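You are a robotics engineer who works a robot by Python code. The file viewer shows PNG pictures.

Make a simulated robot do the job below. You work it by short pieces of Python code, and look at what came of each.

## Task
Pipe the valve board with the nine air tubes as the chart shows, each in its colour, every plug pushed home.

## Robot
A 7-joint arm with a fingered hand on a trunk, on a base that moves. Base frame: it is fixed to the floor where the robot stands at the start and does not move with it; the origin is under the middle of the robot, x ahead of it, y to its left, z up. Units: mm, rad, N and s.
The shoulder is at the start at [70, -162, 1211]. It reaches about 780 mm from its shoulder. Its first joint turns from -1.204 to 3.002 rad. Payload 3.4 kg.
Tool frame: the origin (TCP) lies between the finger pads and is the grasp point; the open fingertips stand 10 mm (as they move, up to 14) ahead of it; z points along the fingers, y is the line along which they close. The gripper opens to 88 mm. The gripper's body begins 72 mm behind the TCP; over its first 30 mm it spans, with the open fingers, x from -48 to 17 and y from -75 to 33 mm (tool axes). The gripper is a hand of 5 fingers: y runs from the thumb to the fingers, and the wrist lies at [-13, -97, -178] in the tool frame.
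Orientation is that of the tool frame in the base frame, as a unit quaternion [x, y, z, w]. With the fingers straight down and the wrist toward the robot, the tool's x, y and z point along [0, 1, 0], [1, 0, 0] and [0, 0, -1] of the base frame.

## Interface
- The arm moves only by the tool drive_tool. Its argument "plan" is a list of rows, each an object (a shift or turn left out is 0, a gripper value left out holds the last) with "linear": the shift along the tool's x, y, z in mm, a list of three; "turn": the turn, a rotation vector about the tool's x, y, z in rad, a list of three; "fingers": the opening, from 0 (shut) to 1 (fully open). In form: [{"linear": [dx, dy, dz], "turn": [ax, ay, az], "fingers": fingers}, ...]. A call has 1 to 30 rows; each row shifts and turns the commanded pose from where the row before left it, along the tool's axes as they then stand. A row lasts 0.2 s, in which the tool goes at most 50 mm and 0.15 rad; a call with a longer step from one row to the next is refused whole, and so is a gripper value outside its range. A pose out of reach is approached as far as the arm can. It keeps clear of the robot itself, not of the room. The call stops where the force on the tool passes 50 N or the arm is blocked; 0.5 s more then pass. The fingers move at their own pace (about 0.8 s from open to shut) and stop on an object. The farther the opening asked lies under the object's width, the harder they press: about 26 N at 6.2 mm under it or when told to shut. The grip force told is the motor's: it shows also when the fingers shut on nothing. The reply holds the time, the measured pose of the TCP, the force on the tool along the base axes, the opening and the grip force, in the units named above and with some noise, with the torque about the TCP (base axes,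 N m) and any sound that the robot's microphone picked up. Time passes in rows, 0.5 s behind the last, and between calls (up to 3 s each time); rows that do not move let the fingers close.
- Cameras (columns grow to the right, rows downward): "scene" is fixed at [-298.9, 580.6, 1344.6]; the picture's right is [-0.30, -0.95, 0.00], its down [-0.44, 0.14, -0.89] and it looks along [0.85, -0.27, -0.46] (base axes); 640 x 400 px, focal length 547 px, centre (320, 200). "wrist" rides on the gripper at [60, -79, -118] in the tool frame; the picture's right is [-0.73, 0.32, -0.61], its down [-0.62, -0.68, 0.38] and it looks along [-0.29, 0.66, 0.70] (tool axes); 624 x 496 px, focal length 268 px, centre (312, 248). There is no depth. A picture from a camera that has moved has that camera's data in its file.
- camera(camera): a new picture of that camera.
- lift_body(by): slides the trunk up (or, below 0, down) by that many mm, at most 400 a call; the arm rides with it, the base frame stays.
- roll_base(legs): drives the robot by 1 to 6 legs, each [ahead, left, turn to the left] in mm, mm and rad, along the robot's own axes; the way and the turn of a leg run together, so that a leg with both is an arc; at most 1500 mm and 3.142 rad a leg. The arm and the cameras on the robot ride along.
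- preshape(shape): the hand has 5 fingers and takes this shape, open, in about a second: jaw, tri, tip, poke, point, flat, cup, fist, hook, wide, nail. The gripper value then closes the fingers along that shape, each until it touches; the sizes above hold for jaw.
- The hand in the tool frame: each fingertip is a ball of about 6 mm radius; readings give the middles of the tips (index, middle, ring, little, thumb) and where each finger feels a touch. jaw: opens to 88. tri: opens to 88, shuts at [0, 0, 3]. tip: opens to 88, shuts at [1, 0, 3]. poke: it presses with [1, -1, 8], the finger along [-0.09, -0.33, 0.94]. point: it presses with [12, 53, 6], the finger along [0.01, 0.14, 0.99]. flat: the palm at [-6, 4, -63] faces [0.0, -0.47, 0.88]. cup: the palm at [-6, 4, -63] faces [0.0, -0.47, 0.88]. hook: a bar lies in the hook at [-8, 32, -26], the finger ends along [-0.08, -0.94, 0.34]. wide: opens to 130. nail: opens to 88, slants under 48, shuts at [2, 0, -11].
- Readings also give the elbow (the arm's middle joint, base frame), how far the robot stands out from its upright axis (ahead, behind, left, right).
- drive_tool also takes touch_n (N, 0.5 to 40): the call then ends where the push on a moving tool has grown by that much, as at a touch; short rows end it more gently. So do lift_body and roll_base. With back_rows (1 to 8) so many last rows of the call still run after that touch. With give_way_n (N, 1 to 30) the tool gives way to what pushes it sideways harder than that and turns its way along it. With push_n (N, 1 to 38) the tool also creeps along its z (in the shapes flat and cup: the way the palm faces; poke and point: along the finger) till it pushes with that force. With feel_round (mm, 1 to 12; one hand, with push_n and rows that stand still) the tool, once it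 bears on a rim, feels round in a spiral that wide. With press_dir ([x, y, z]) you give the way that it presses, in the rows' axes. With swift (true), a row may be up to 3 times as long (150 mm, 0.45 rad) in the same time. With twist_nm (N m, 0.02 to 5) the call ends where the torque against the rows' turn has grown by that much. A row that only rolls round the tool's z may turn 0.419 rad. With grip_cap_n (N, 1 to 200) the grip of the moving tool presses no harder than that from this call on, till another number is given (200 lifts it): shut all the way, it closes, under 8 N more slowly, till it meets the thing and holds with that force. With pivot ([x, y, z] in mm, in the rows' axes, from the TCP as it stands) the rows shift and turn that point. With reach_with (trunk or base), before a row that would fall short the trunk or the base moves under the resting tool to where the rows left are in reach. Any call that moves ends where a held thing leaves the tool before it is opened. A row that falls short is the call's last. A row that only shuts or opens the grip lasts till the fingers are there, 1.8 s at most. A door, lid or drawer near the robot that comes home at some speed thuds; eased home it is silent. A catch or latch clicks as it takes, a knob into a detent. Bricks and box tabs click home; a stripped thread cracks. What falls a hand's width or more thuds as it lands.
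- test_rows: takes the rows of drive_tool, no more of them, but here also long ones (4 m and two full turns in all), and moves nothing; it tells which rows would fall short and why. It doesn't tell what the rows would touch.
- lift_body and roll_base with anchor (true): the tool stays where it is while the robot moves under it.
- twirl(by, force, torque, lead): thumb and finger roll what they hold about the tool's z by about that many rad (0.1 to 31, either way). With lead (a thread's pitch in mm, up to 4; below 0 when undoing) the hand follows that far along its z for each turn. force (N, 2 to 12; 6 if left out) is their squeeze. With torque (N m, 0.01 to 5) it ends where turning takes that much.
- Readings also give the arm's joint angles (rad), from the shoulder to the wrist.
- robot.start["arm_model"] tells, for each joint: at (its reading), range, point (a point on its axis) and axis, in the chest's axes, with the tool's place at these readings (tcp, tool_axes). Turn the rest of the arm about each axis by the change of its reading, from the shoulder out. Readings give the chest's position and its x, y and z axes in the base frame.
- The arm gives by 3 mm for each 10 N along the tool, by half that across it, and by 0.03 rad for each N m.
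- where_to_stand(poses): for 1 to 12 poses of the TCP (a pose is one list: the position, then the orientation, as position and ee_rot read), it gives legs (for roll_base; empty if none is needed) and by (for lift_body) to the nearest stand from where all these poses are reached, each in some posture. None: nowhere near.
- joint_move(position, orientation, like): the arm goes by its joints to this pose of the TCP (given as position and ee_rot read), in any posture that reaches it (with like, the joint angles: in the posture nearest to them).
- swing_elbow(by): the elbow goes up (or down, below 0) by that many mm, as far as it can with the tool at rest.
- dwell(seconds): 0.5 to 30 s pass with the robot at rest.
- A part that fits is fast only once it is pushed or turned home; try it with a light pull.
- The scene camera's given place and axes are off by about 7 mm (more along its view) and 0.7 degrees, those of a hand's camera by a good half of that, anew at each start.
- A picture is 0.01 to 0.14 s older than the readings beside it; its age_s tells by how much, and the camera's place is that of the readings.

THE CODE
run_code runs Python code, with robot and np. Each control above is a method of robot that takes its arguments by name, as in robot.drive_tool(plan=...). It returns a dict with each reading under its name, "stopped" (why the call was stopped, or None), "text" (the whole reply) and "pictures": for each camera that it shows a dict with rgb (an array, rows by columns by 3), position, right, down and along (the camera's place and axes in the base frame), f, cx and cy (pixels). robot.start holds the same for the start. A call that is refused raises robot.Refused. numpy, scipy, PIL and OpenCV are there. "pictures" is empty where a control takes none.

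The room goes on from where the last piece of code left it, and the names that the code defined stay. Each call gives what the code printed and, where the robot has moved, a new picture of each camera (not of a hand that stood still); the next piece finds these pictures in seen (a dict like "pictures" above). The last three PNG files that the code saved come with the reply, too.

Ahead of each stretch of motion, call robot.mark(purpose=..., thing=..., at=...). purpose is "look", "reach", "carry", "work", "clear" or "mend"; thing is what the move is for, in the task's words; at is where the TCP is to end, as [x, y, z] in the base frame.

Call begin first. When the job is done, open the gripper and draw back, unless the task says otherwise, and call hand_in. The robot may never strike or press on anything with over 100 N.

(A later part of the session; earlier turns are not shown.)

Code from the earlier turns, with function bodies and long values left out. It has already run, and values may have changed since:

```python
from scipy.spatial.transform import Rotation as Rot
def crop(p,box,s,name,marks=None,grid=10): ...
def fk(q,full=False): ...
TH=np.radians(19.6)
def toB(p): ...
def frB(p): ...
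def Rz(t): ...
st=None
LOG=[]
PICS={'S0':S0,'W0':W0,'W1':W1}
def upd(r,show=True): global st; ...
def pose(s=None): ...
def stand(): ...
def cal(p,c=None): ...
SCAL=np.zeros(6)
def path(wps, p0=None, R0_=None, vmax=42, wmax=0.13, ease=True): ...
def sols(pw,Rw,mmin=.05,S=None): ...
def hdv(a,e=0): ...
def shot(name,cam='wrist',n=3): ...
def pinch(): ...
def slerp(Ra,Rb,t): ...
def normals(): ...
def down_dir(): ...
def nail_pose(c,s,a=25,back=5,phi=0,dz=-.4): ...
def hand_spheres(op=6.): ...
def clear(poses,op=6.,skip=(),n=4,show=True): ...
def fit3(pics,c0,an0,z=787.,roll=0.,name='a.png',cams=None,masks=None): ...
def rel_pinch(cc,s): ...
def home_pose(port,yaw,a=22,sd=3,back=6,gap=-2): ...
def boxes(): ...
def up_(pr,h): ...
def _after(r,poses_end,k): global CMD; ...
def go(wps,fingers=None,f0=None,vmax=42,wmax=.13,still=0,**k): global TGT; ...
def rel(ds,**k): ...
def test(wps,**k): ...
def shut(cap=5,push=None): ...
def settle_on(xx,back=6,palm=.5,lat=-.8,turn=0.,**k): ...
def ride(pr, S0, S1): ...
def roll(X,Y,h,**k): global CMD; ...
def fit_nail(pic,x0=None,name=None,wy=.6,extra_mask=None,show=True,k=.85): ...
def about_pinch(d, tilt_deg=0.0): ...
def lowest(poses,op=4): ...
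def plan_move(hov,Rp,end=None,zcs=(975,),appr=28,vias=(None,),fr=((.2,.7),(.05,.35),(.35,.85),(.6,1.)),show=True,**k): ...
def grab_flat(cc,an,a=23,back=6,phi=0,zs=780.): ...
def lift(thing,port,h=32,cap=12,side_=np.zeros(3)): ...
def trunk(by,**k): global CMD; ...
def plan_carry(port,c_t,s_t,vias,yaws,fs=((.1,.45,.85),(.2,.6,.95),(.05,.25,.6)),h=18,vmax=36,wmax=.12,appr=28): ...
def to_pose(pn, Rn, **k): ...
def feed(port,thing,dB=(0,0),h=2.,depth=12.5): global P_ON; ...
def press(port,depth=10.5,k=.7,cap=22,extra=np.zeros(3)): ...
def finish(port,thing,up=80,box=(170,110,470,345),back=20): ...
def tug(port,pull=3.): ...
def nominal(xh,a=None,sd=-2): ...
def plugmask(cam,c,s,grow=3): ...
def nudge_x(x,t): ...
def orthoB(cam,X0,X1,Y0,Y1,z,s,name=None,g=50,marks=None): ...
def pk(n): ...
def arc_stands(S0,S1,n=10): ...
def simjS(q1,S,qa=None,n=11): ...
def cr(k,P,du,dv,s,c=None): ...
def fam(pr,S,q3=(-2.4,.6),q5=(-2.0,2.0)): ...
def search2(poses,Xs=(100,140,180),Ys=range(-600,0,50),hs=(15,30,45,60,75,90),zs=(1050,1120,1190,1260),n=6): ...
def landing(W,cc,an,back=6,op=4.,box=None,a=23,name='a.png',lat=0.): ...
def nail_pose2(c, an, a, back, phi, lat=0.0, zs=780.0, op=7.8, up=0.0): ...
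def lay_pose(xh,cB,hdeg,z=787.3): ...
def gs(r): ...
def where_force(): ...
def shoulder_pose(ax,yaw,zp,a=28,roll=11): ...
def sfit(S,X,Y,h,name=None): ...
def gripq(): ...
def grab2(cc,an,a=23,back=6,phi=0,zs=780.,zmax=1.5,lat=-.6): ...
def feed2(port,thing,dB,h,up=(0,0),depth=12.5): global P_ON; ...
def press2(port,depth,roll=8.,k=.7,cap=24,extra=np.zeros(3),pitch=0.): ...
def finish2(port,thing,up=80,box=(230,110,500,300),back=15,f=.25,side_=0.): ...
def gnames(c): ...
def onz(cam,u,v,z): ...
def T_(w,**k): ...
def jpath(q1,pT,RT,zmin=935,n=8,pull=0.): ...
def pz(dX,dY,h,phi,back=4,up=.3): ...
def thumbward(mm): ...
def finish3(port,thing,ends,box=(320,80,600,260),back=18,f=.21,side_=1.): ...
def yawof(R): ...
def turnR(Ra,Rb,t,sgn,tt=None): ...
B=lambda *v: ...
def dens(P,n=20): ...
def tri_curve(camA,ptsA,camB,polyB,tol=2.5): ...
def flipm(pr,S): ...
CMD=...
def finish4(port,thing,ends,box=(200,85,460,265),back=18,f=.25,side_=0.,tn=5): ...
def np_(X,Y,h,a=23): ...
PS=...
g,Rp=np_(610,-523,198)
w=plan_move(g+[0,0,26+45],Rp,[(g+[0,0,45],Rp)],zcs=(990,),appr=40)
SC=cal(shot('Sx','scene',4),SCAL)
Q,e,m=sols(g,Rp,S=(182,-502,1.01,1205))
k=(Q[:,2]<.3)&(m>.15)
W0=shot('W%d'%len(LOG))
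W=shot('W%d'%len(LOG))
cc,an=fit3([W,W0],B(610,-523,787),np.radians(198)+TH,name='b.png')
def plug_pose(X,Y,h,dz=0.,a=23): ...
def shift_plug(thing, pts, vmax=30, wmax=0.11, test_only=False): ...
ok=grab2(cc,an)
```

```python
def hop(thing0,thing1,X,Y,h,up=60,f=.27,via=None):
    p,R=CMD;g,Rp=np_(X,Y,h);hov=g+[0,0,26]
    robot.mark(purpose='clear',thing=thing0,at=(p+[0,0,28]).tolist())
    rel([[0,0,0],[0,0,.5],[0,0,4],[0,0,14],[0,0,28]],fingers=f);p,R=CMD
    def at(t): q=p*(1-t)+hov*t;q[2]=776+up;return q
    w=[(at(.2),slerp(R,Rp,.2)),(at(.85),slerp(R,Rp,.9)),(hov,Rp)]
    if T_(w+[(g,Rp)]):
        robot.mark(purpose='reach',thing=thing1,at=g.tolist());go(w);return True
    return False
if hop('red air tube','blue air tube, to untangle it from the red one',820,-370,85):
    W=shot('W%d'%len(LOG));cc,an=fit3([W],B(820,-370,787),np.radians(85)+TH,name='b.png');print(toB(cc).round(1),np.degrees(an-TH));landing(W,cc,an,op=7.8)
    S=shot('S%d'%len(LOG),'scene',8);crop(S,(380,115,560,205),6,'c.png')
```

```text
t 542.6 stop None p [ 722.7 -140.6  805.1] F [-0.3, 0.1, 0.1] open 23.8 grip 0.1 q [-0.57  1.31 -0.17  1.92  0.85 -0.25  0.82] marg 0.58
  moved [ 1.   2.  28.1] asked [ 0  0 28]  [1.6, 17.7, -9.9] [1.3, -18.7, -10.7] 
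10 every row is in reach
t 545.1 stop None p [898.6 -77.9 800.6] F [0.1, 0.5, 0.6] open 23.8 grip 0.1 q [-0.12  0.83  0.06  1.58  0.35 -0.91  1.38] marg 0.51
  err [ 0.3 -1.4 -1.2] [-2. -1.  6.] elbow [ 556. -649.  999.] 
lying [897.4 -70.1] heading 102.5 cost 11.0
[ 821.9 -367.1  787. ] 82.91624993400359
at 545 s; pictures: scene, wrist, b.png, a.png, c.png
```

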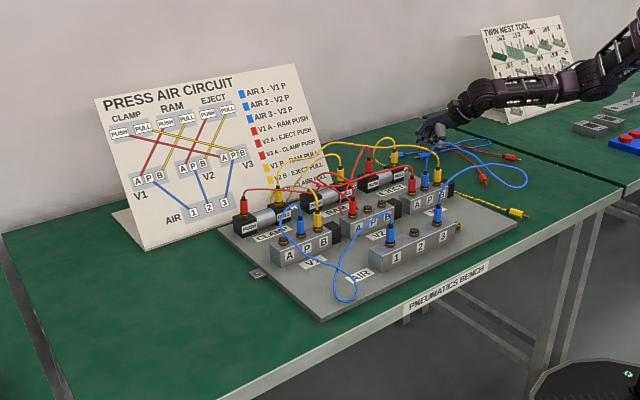

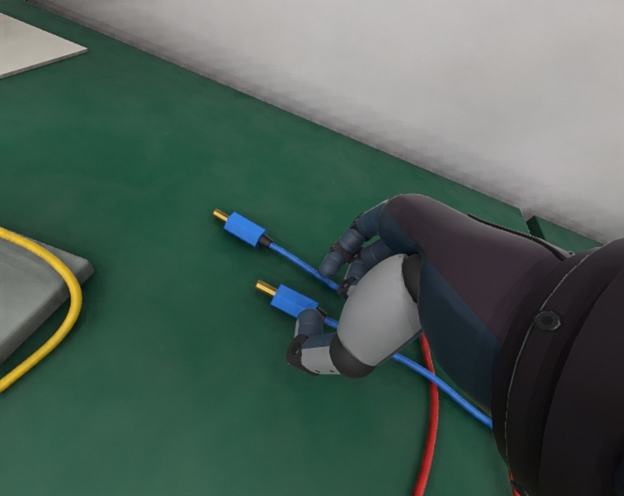

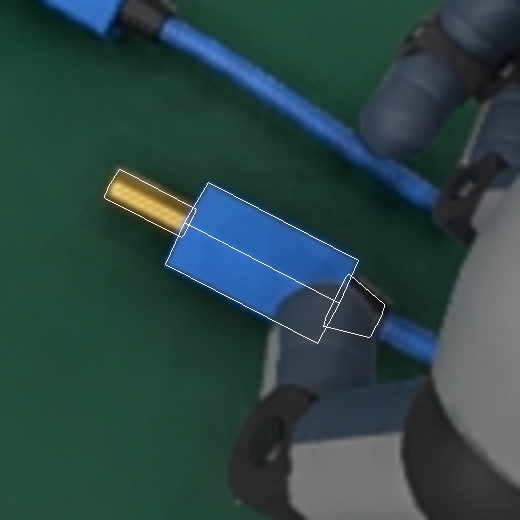

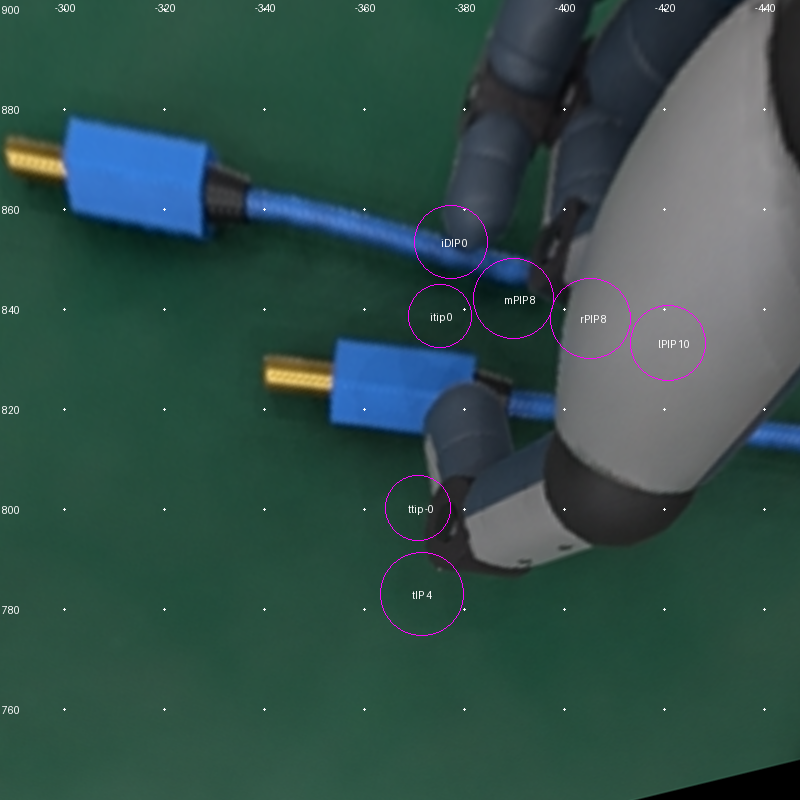

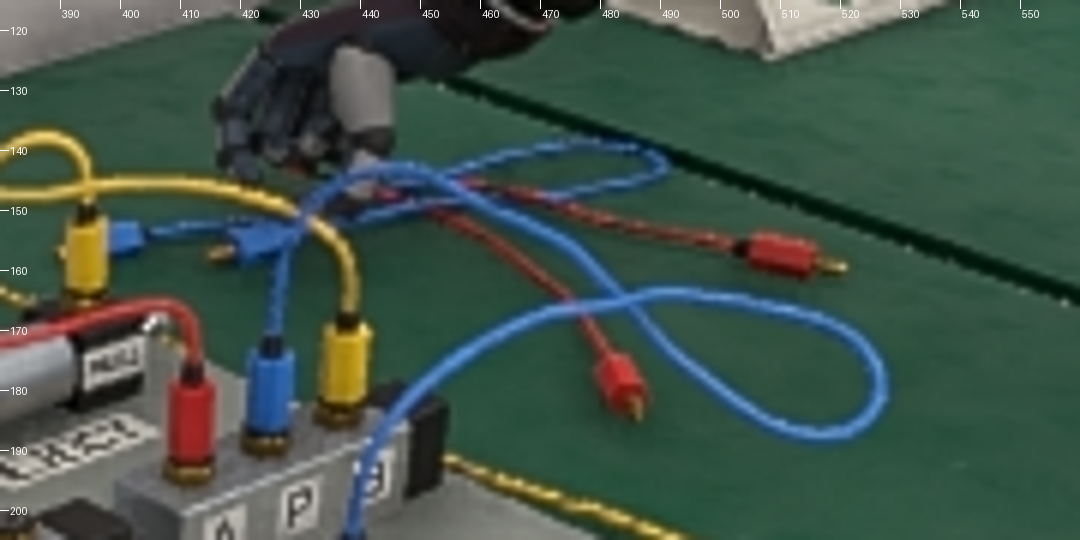

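```python
def slide_in(cc,an,pts,vmax=9):
    g,Rp=nail_pose(np.array([cc[0],cc[1],787.]),hdv(an),23,6);s=hdv(an);y=Rp[:,1]
    return go([(g+s*(al+6)+y*lat+[0,0,dz],Rp) for al,lat,dz in pts],vmax=vmax,wmax=.06)
slide_in(cc,an,[(21,-6.5,15),(21,-6.5,3),(19,-1,1.8),(8,-.6,1.6),(-6,-.6,1.4)]);rel_pinch(cc,hdv(an));print(st.get('touch'))
W=shot('W%d'%len(LOG));cc,an=fit3([W],cc,an,name='b.png');print(toB(cc).round(1),np.degrees(an-TH));rel_pinch(cc,hdv(an));landing(W,cc,an,op=7.8)
```

```text
t 547.6 stop None p [899.6 -73.6 777.5] F [0.4, 0.4, 0.4] open 23.9 grip 0.1 q [-0.07  0.76  0.04  1.49  0.26 -0.88  1.4 ] marg 0.53
  err [ 1.2 -0.3  0.3] [-2. -2. -4.] elbow [ 542. -636.  983.] 
pinch along -6.5 lat 0.9 up 0.6 tips z [np.float64(787.3), np.float64(787.8)]
None
lying [898.4 -70.1] heading 103.2 cost 10.8
[ 822.8 -367.5  787. ] 83.57527698621747
pinch along -6.3 lat -0.1 up 0.6 tips z [np.float64(787.3), np.float64(787.8)]
at 548 s; pictures: scene, wrist, b.png, a.png
```

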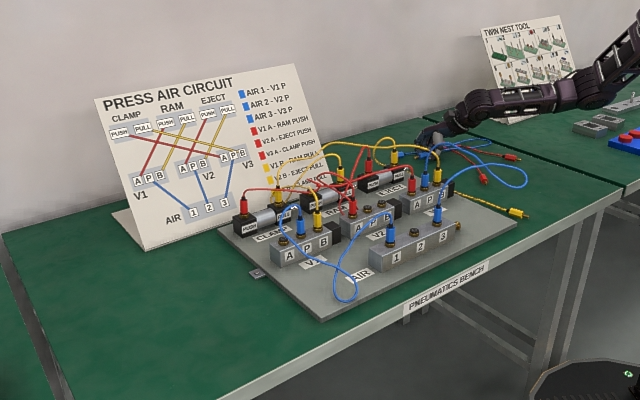

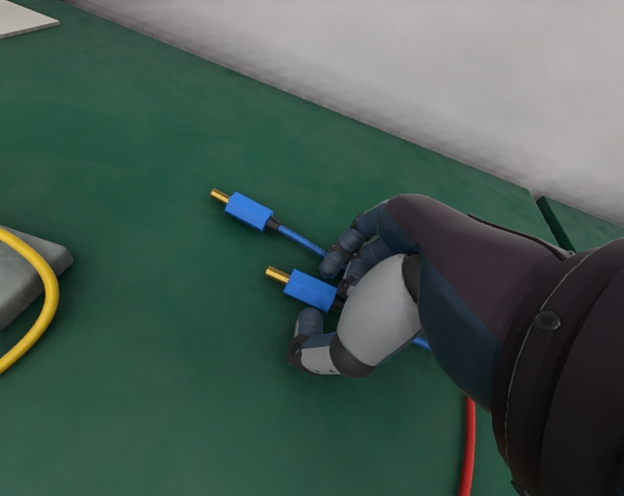

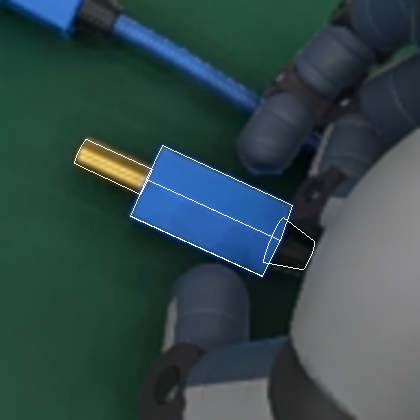

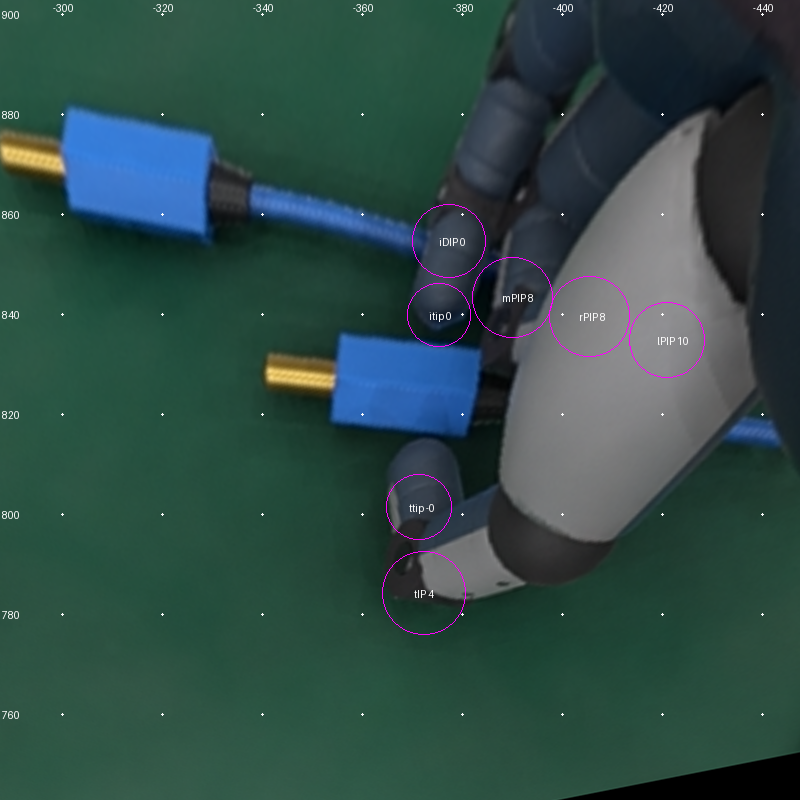

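```python
r=upd(robot.drive_tool(plan=[{'linear':[0,0,0]}]*2,push_n=3.,press_dir=down_dir()));_after(r,None,{});rel_pinch(cc,hdv(an));print(st.get('touch'))
shut(5,3.);print(gripq(),pinch())
if pinch()[2]<788.6:
    shift_plug('blue air tube, to untangle it from the red one',[(810,-372,92,24),(760,-392,115,32),(712,-432,142,30),(688,-472,165,16),(686,-478,168,1.5)])
    W=shot('W%d'%len(LOG));S=shot('S%d'%len(LOG),'scene',8);crop(S,(380,115,560,205),6,'c.png')
```

```text
t 548.2 stop None p [899.5 -73.6 776.2] F [0.1, -0.9, 2.2] open 24.2 grip 0.0 q [-0.06  0.76  0.04  1.49  0.26 -0.88  1.4 ] marg 0.53
pinch along -6.3 lat -0.2 up -0.7 tips z [np.float64(786.0), np.float64(786.5)]
[[-1.2, 14.2, -4.5], None, None, None, [-2.2, -18.0, -5.1]]
t 549.2 stop None p [900.4 -73.3 776. ] F [1.7, 0.9, 2.5] open 15.0 grip 4.8 q [-0.06  0.76  0.04  1.49  0.26 -0.88  1.4 ] marg 0.53
   [2.5, 12.4, -9.9] [2.1, -16.1, -12.1]
   index centre [ 2.5 12.4 -9.9] z 786.1 touch-centre (tool) [-3.4 -3.7  3.9] elev -51.0
   thumb centre [  2.1 -16.1 -12.1] z 787.9 touch-centre (tool) [-3.   1.4  3.9] elev -68.0
-119.1185591108561 [899.   -75.81 787.02]
15 every row is in reach
t 552.9 stop None p [ 810.4 -221.1  776.6] F [0.0, -0.7, 1.3] open 11.8 grip 3.1 q [-0.06  1.45 -0.89  1.35 -0.15  0.65  1.59] marg 0.76
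  err [ 0.6 -2.3 -0.9] [1. 2. 4.] elbow [ 618. -678. 1148.] 
   index centre [  2.5   9.3 -11.1] z 787.8 touch-centre (tool) [ 0.6 -3.5 -0.6] elev 13.0
   thumb centre [  2.6 -14.1 -12. ] z 788.6 touch-centre (tool) [-0.9  5.1  0.3] elev -7.0
at 553 s; pictures: scene, wrist, c.png
```

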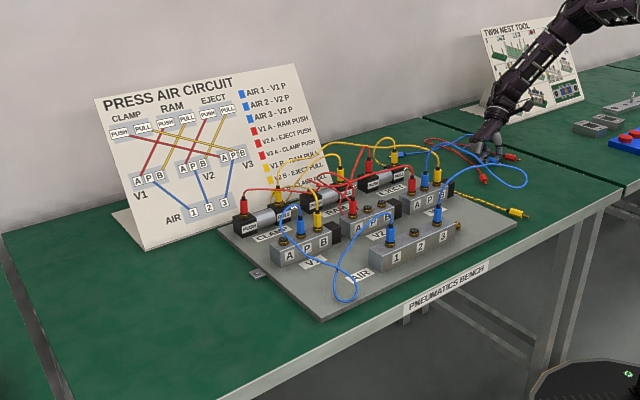

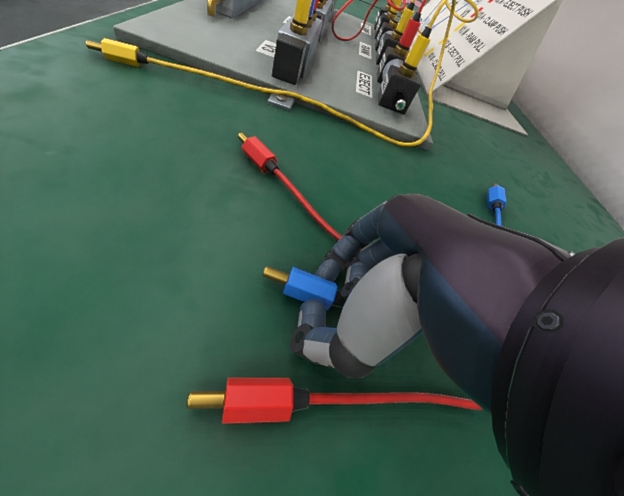

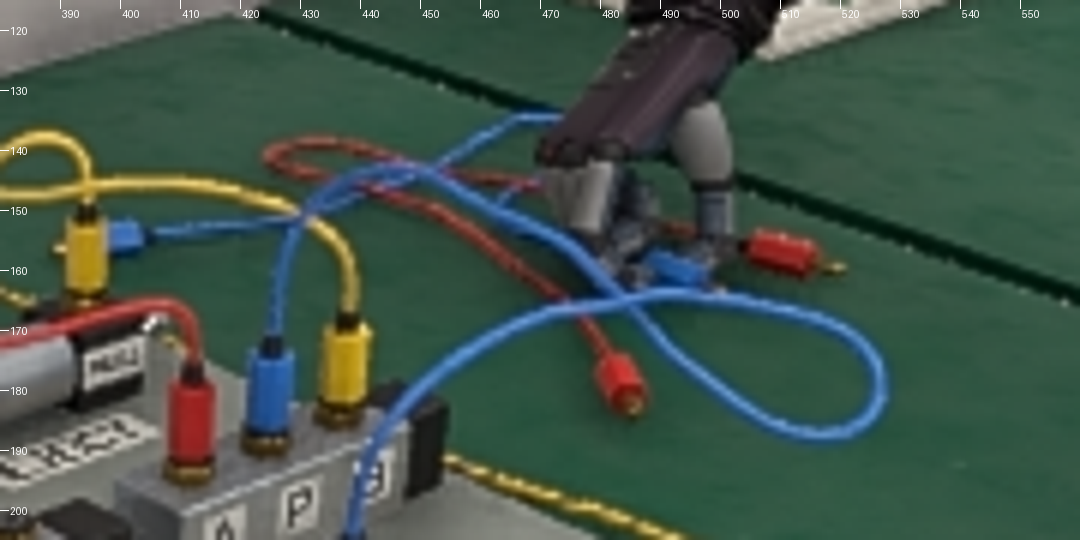

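```python
cc,an=fit3([W],B(630,-374,787),np.radians(140)+TH,name=None);cb=toB(cc);print(cb.round(1),np.degrees(an-TH))
if hop('blue air tube','red air tube, to untangle it from the blue one',cb[0],cb[1],np.degrees(an-TH),up=45):
    W=shot('W%d'%len(LOG));cc,an=fit3([W],cc,an,name=None);print(toB(cc).round(1),np.degrees(an-TH));landing(W,cc,an,op=7.8)
    S=shot('S%d'%len(LOG),'scene',8);crop(S,(380,115,560,205),6,'c.png')
```

```text
lying [ 717.4 -140.6] heading 160.2 cost 13.1
[ 628.7 -373.1  787. ] 140.5777010090558
t 555.0 stop None p [ 810.5 -219.8  801.8] F [-0.7, -1.1, 0.6] open 24.1 grip 0.1 q [-0.09  1.54 -0.89  1.45 -0.08  0.62  1.57] marg 0.79
  moved [ 0.1  1.3 25.2] asked [ 0  0 28]  [1.8, 17.5, -11.6] [0.8, -18.2, -12.2] 
6 every row is in reach
t 558.8 stop None p [ 721.5 -142.2  801.6] F [0.0, -0.6, -0.6] open 24.2 grip 0.2 q [-0.32  0.33  0.55  1.94 -2.2   1.23  3.01] marg -0.01
  err [ 0.6 -1.3 -0.2] [3. 3. 5.] elbow [ 422. -650.  924.] 
lying [ 719.1 -142.2] heading 160.0 cost 17.8
[ 629.7 -375.1  787. ] 140.3769936504157
at 559 s; pictures: scene, wrist, a.png, c.png
```

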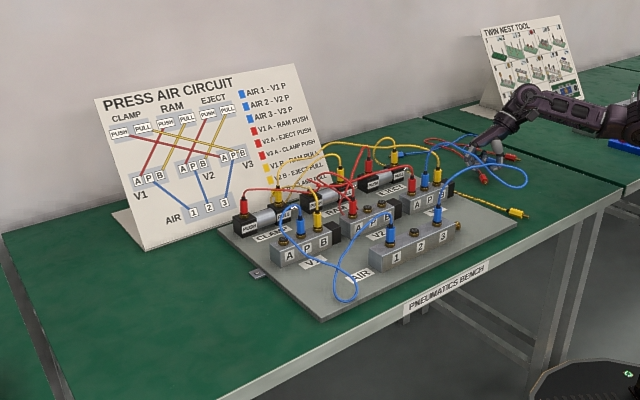

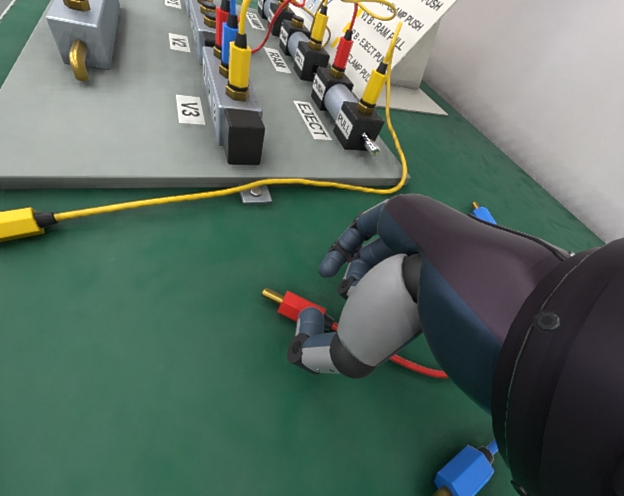

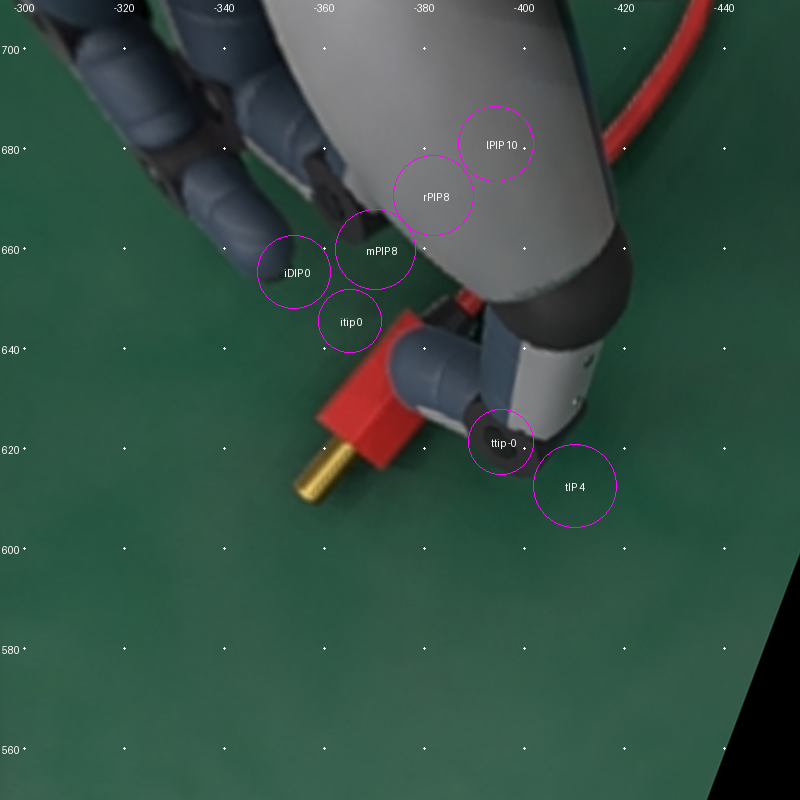

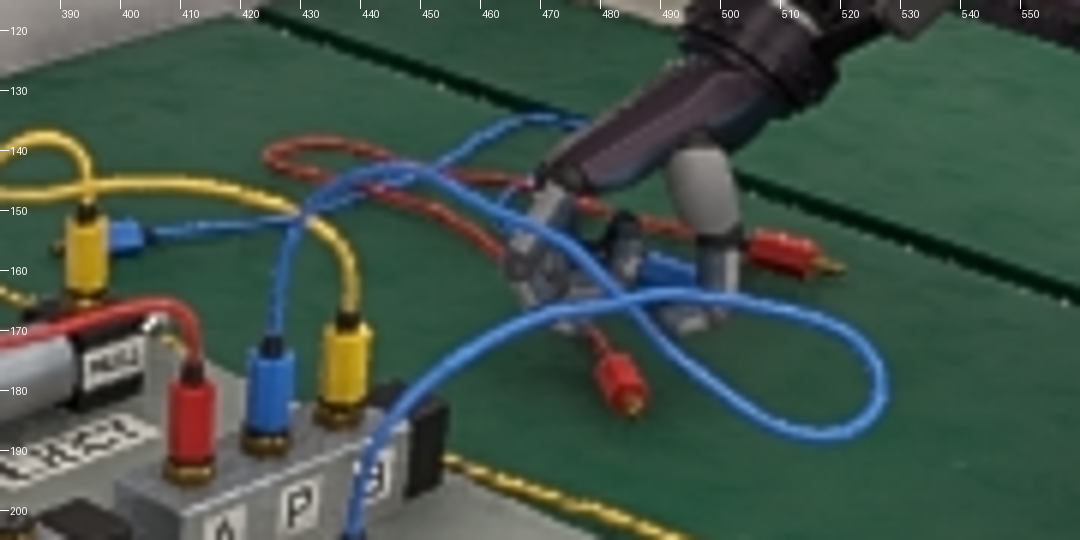

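```python
g,Rp=nail_pose(cc,hdv(an),23,6);qa=np.array(st['joint angles']);S0=stand()
def devJ(q1,qa,n=15):
    c=frB([S0[0],S0[1],S0[3]]);Rc=Rz(TH+S0[2]);Hs,Hr,Hn=hand_spheres(8);P=[]
    for t in np.linspace(0,1,n):
        p_,R_=fk(qa+(q1-qa)*t);P.append((c+Rc@p_,Rc@R_))
    low=min(((p_+Hs@R_.T)[:,2]-Hr).min() for p_,R_ in P);dev=max(np.linalg.norm(p_-P[0][0]) for p_,R_ in P)
    return low,dev,clear(P,op=8,show=False),P
Q,e,m=sols(g+[0,0,40],Rp,mmin=.25);k=Q[:,5]<0.05
for i in np.where(k)[0]:
    low,dev,cl,P=devJ(Q[i],qa);print(Q[i].round(2),toB(e[i]).round(),'low',round(low),'dev',round(dev),cl)
```

```text
[-0.38  1.5  -0.5   1.98 -0.04 -0.21  1.89] [ 620. -686. 1162.] low 807 dev 162 26.5
[-0.65  1.4  -0.15  1.98  0.42 -0.23  1.37] [ 606. -702. 1143.] low 807 dev 157 26.5
[-0.69  1.3  -0.03  1.98  0.72 -0.3   0.99] [ 591. -715. 1123.] low 807 dev 170 26.5
[-0.68  1.2   0.05  1.98  0.89 -0.38  0.75] [ 574. -725. 1101.] low 807 dev 180 26.5
[-0.66  1.1   0.12  1.98  0.98 -0.48  0.58] [ 556. -731. 1079.] low 807 dev 188 26.5
[-0.63  1.    0.18  1.98  1.03 -0.57  0.46] [ 538. -733. 1057.] low 807 dev 195 26.5
[-0.6   0.9   0.23  1.98  1.05 -0.68  0.36] [ 520. -732. 1035.] low 807 dev 202 26.5
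[-0.56  0.8   0.28  1.98  1.06 -0.78  0.27] [ 501. -726. 1014.] low 807 dev 208 26.5
[-0.52  0.71  0.34  1.98  1.05 -0.88  0.19] [ 483. -718.  993.] low 807 dev 215 26.5
[-0.47  0.61  0.39  1.98  1.04 -0.98  0.12] [ 466. -705.  974.] low 807 dev 222 26.5
[-0.42  0.52  0.45  1.98  1.01 -1.08  0.05] [ 450. -690.  956.] low 807 dev 229 26.5
at 559 s; pictures: none, as the robot has not moved
```

```python
i=np.where(k)[0][1];q1=Q[i];low,dev,cl,P=devJ(q1,qa,11);Hs,Hr,Hn=hand_spheres(8)
for p_,R_ in P:
    Xb=(p_+Hs@R_.T)@Rz(TH);print(toB(p_).round(),'low',(Xb[:,2]-Hr).min().round(),'west',(Xb[:,1]+Hr).max().round())
Wq=PICS[[n_ for n_ in PICS if n_.startswith('W')][-1]];SC=cal(S,SCAL)
```

```text
[ 630. -372.  802.] low 807.0 west -336.0
[ 621. -343.  834.] low 834.0 west -306.0
[ 608. -321.  866.] low 859.0 west -288.0
[ 597. -306.  895.] low 881.0 west -277.0
[ 592. -296.  918.] low 899.0 west -271.0
[ 595. -290.  930.] low 910.0 west -267.0
[ 603. -288.  930.] low 911.0 west -265.0
[ 615. -292.  916.] low 900.0 west -269.0
[ 626. -305.  888.] low 878.0 west -280.0
[ 633. -332.  853.] low 851.0 west -302.0
[ 634. -375.  817.] low 821.0 west -339.0
at 559 s; pictures: none, as the robot has not moved
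```

```python
def jmove(p,R,like):
    global CMD
    r=upd(robot.joint_move(position=list(map(float,p)),orientation=Rot.from_matrix(R).as_quat().tolist(),like=list(map(float,like))));CMD=pose();print('  elbow',toB(np.array(st['elbow'])).round(),'tcp',toB(pose()[0]).round(1),st.get('heard'));return r
try:
    jmove(g+[0,0,30],Rp,q1)
    W=shot('W%d'%len(LOG));cc,an=fit3([W],cc,an,name='a.png');print(toB(cc).round(1),np.degrees(an-TH))
except robot.Refused as e: print('refused',e)
```

```text
t 562.1 stop None p [ 723.9 -142.6  805.9] F [-0.1, 0.0, -0.2] open 24.2 grip 0.1 q [-0.6   1.35 -0.19  1.96  0.46 -0.25  1.27] marg 0.55
  elbow [ 604. -708. 1131.] tcp [ 634.1 -377.2  805.9] None
lying [ 719.7 -140.3] heading 160.0 cost 17.8
[ 630.9 -373.5  787. ] 140.3997573085451
at 562 s; pictures: scene, wrist, a.png
```

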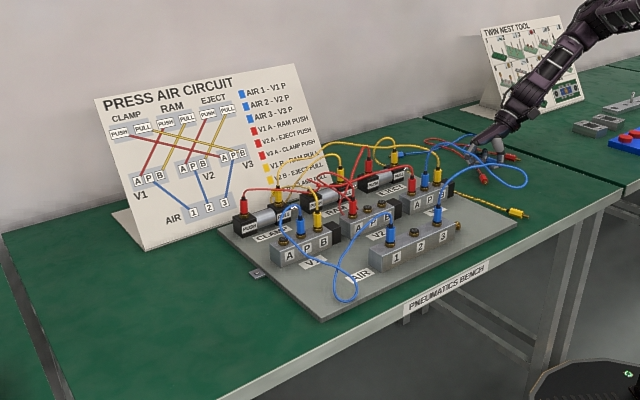

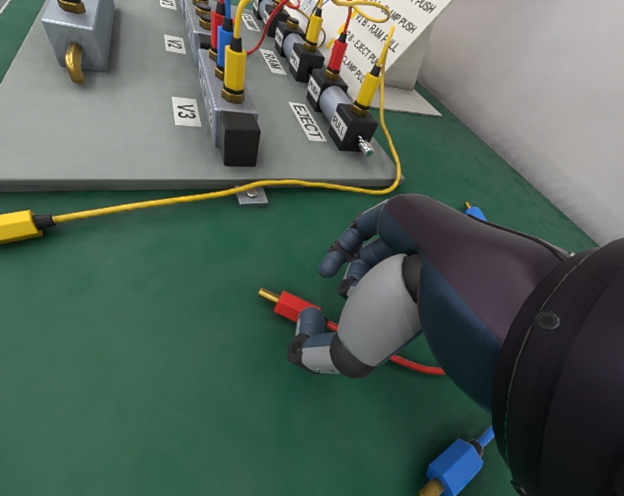

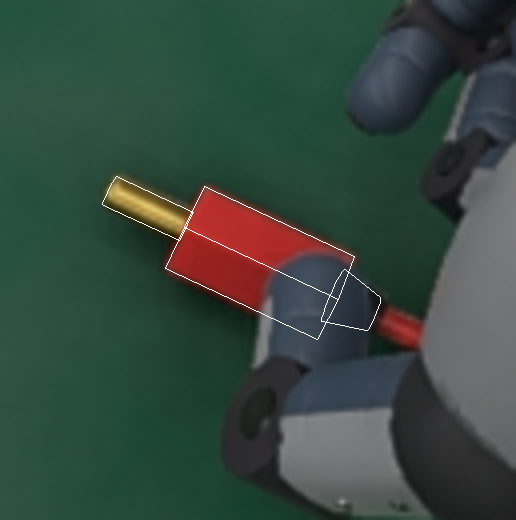

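```python
S0=stand();print(S0)
for S_ in((182,-502,58,1205),(182,-502,58,1140),(182,-502,75,1160),(182,-440,58,1205),(182,-440,70,1190),(182,-400,55,1210),(182,-400,65,1190)):
    s_=(S_[0],S_[1],np.radians(S_[2]),S_[3])
    print(S_,{k_:round(float(fam(PS[k_],s_)[0]),2) for k_ in('r1','r2','r2set','b2','V2P','AIR2','y1','V2B')})
    print('    ',[round(float(fam(np_(*x),s_)[0]),2) for x in((930,-280,80),(930,-280,100),(940,-250,90),(940,-220,85),(950,-300,90),(960,-260,100))])
SC=cal(S,SCAL);orthoB(SC,560,1000,-640,-220,783,2,'b.png')
```

```text
(np.float64(182.30901413246195), np.float64(-502.4702512249355), np.float64(1.0089154666091114), 1205.9)
(182, -502, 58, 1205) {'r1': 0.72, 'r2': 0.36, 'r2set': 0.97, 'b2': 0.8, 'V2P': 0.86, 'AIR2': 0.31, 'y1': 0.63, 'V2B': 0.85}
     [0.08, -9.0, -9.0, -9.0, -9.0, -9.0]
(182, -502, 58, 1140) {'r1': 0.52, 'r2': 0.36, 'r2set': 0.78, 'b2': 0.71, 'V2P': 0.86, 'AIR2': -0.05, 'y1': 0.44, 'V2B': 0.71}
     [0.52, 0.32, 0.18, -9.0, 0.29, -9.0]
(182, -502, 75, 1160) {'r1': 0.57, 'r2': 0.28, 'r2set': 0.45, 'b2': 0.65, 'V2P': 0.86, 'AIR2': -0.16, 'y1': 0.42, 'V2B': 0.73}
     [0.59, 0.37, 0.31, 0.23, 0.33, -9.0]
(182, -440, 58, 1205) {'r1': 0.71, 'r2': 0.26, 'r2set': 0.74, 'b2': 0.85, 'V2P': 0.94, 'AIR2': 0.07, 'y1': 0.54, 'V2B': 0.87}
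     [0.39, -0.02, -9.0, -9.0, -9.0, -9.0]
(182, -440, 70, 1190) {'r1': 0.68, 'r2': 0.18, 'r2set': 0.89, 'b2': 0.7, 'V2P': 0.83, 'AIR2': -0.1, 'y1': 0.46, 'V2B': 0.7}
     [0.56, 0.29, 0.29, 0.26, 0.24, -9.0]
(182, -400, 55, 1210) {'r1': 0.75, 'r2': 0.17, 'r2set': 0.72, 'b2': 0.89, 'V2P': 0.92, 'AIR2': 0.06, 'y1': 0.54, 'V2B': 0.79}
     [0.41, -0.02, -0.07, -9.0, -9.0, -9.0]
(182, -400, 65, 1190) {'r1': 0.7, 'r2': 0.14, 'r2set': 0.87, 'b2': 0.73, 'V2P': 0.75, 'AIR2': -0.17, 'y1': 0.45, 'V2B': 0.63}
     [0.6, 0.32, 0.35, 0.34, 0.27, -9.0]
at 562 s; pictures: b.png
```

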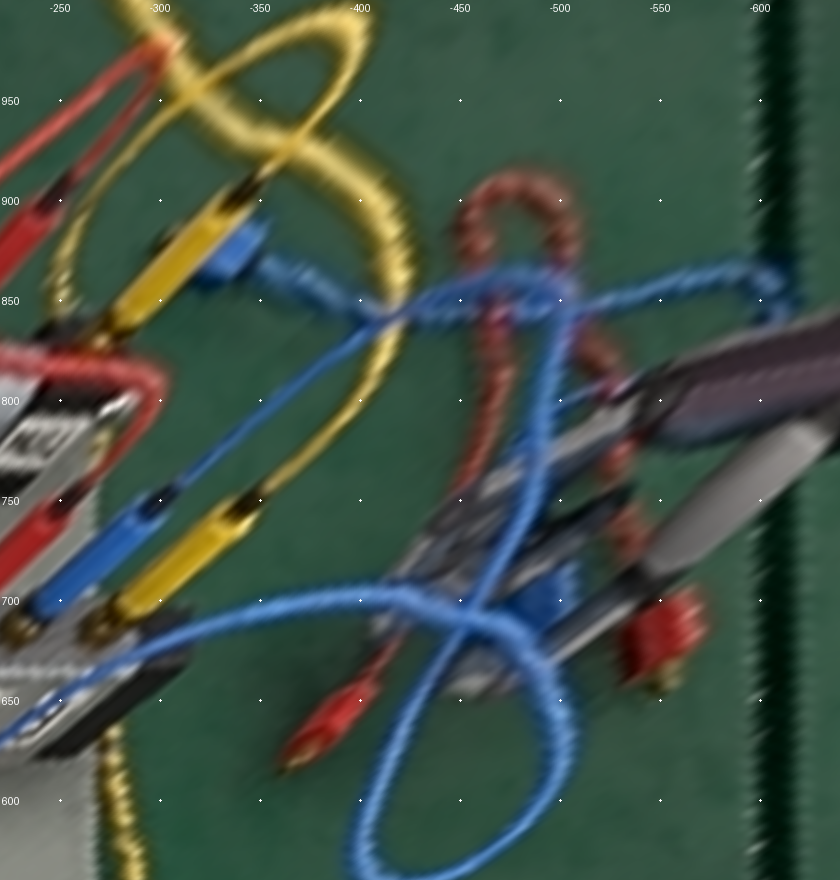

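```python
for z in(1140,1120): print(z,[round(float(fam(np_(*x),(S0[0],S0[1],S0[2],z))[0]),2) for x in((950,-280,70),(955,-265,68),(945,-260,72))])
robot.mark(purpose='reach',thing='red air tube, to untangle it from the blue one',at=g.tolist())
ok=grab2(cc,an);print(ok,pinch());z_on=pose()[0][2]
if ok or pinch()[2]<788.4:
    robot.mark(purpose='carry',thing='red air tube, to untangle it from the blue one',at=np_(950,-275,70)[0].tolist())
    def pp(X,Y,h,dz): g_,R_=np_(X,Y,h);g_[2]=z_on+dz;return g_,R_
    w=[(CMD[0]+[0,0,10],CMD[1]),pp(655,-350,132,40),pp(735,-308,112,75),pp(830,-285,90,85),pp(905,-275,76,85),pp(940,-275,71,85)]
    T_(w,vmax=32,wmax=.11);clear(path(w,*CMD),op=0)
```

```text
1140 [0.32, 0.13, 0.27]
1120 [0.42, 0.27, 0.38]
t 563.2 stop None p [ 721.7 -141.3  777.9] F [-0.1, 0.0, 0.2] open 24.2 grip 0.1 q [-0.4   1.29 -0.4   1.86  0.51 -0.21  1.18] marg 0.65
  err [-1.2 -0.2  1.1] [-2.  1.  7.] elbow [ 598. -697. 1105.] 
pinch along -5.7 lat -0.6 up 2.4 tips z [np.float64(789.2), np.float64(789.5)]
t 563.9 stop None p [ 721.5 -141.4  776.2] F [-0.1, -0.9, 3.6] open 24.5 grip 0.0 q [-0.39  1.28 -0.41  1.86  0.51 -0.21  1.17] marg 0.65
pinch along -5.6 lat -0.8 up 0.7 tips z [np.float64(787.5), np.float64(787.8)]
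[[-1.9, 14.4, -5.2], None, None, None, [-3.2, -19.4, -6.5]]
t 564.8 stop None p [ 721.5 -140.9  776.2] F [0.0, 0.8, 2.3] open 14.4 grip 5.4 q [-0.39  1.28 -0.41  1.86  0.51 -0.21  1.17] marg 0.66
   [2.1, 10.9, -10.1] [2.2, -15.1, -11.4]
   index centre [  2.1  10.9 -10.1] z 786.3 touch-centre (tool) [-2.7 -2.1  1.7] elev -43.0
   thumb centre [  2.2 -15.1 -11.4] z 787.6 touch-centre (tool) [-2.9  3.2  3.7] elev -53.0
   others [[-8.7, 8.3, -21.1], None, None]
sum of normals -96.3131402160704
False [ 722.9  -143.6   786.94]
13 every row is in reach
  clearance [(18.0, 'table', 'ttip', 0), (84.0, 'board', 'iDIP', 3), (94.0, 'EJ', 'iDIP', 4), (96.1, 'EJpull', 'tIP', 6)]
at 565 s; pictures: scene, wrist
```

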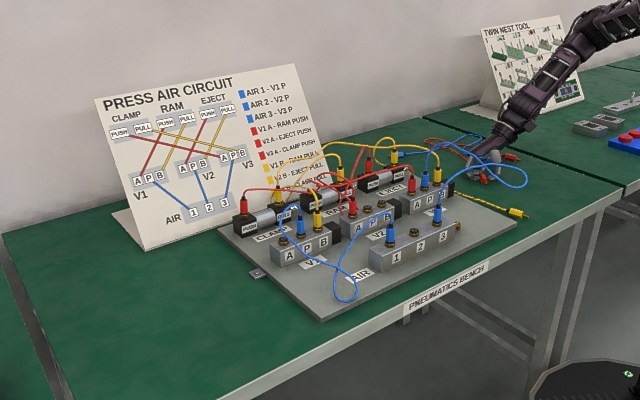

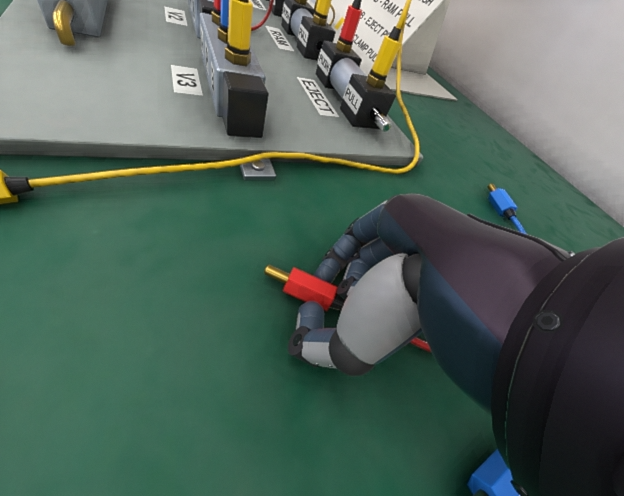

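```python
w[-1]=pp(950,-275,70,85)
if T_(w,vmax=32,wmax=.11):
    go(w,vmax=32,wmax=.11,fingers=0,grip_cap_n=12);normals()
    trunk(-70)
    W=shot('W%d'%len(LOG));S=shot('S%d'%len(LOG),'scene',8);crop(S,(340,105,540,205),6,'c.png');print(pinch())
```

```text
14 every row is in reach
t 568.7 stop None p [990.8  57.2 859.1] F [0.5, -0.6, -0.8] open 8.6 grip 5.7 q [ 0.78  0.71 -0.35  0.74  0.26 -0.92  1.36] marg 0.49
  err [ 2.7  1.  -2.1] [-4.  3. -2.] elbow [ 622. -475. 1053.] 
   index centre [ 2.4  9.5 -9.8] z 869.0 touch-centre (tool) [ 0.8 -4.  -1.3] elev 21.0
   thumb centre [  2.8 -13.  -11.1] z 870.5 touch-centre (tool) [-1.   3.8  0.6] elev -14.0
t 570.2 stop None p [990.1  55.4 789.5] F [0.2, 0.2, -1.0] open 8.7 grip 5.3 q [ 0.79  0.72 -0.38  0.75  0.28 -0.92  1.38] marg 0.49
[988.37  53.77 800.15]
at 570 s; pictures: scene, wrist, c.png
```

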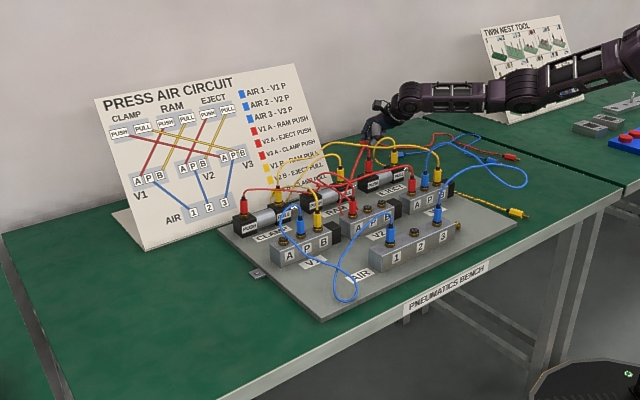

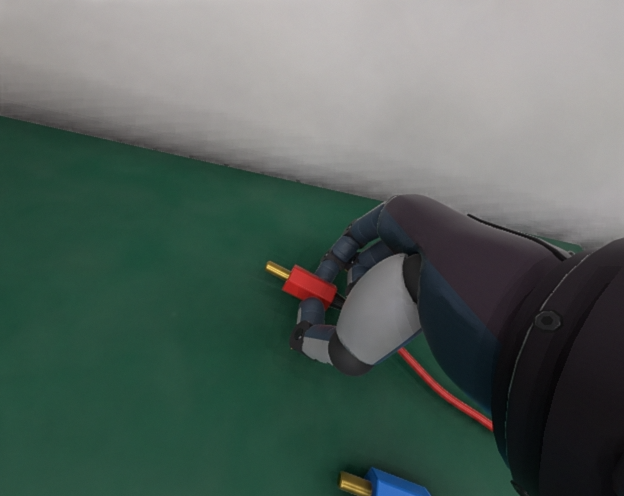

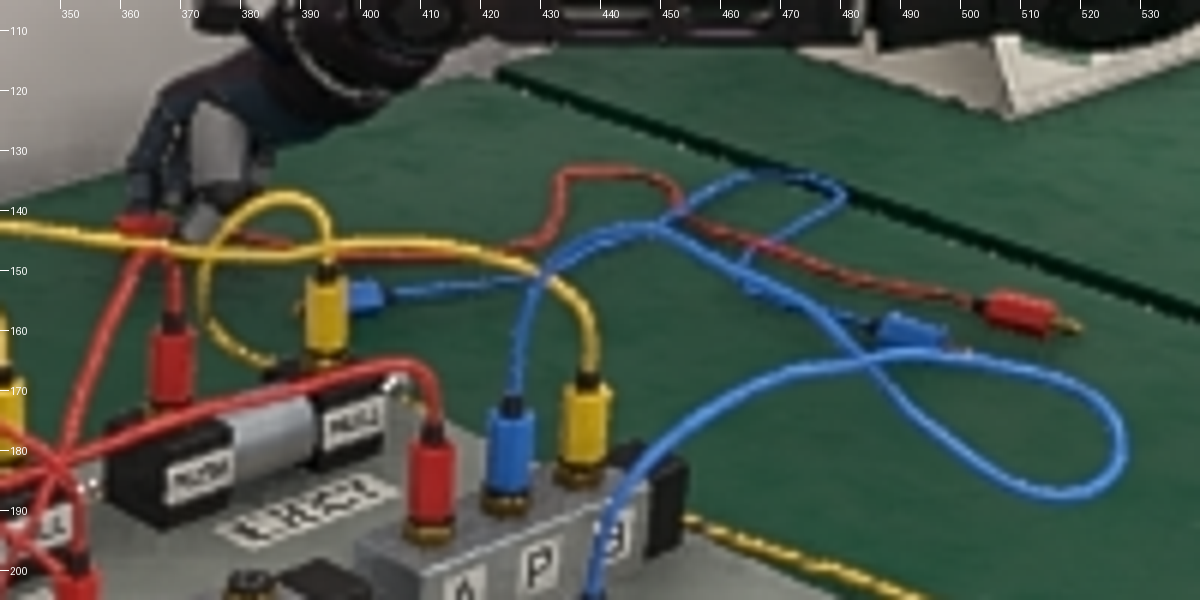

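```python
rel([[0,0,-6],[0,0,-(pinch()[2]-788.3)]],touch_n=3)
ok=hop('red air tube','red air tube, its other plug, to untangle it',671,-537,200,up=70)
if ok:
    W=shot('W%d'%len(LOG));cc,an=fit3([W],B(671,-537,787),np.radians(200)+TH,name='b.png');print(toB(cc).round(1),np.degrees(an-TH));landing(W,cc,an,op=7.8)
    S=shot('S%d'%len(LOG),'scene',8);crop(S,(340,105,540,205),6,'c.png')
```

```text
t 571.2 stop None p [991.5  55.8 778.4] F [-0.4, -0.1, 0.0] open 8.7 grip 5.5 q [ 0.8   0.7  -0.39  0.69  0.28 -0.88  1.38] marg 0.54
  moved [  1.4   0.4 -11.1] asked [  0.    0.  -11.8]  [2.4, 9.5, -9.8] [2.8, -13.0, -11.1] 
t 573.2 stop None p [990.9  55.2 806.2] F [-0.7, 0.2, 0.1] open 23.9 grip 0.1 q [ 0.78  0.74 -0.37  0.81  0.29 -0.98  1.37] marg 0.44
  moved [-0.6 -0.6 27.8] asked [ 0  0 28]  [1.8, 17.6, -10.4] [1.8, -18.9, -11.0] 
20 every row is in reach
t 577.5 stop None p [ 813.1 -279.4  801.4] F [0.1, -0.1, 0.3] open 23.9 grip 0.0 q [-0.93  1.25  0.57  1.46  2.17 -1.35 -1.32] marg 0.06
  err [-1.2 -1.4 -0.4] [ 5. -4. -0.] elbow [ 581. -733. 1064.] 
lying [ 811.8 -280.6] heading 214.3 cost 17.3
[ 670.7 -536.6  787. ] 194.73841951213552
at 577 s; pictures: scene, wrist, b.png, a.png, c.png
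```

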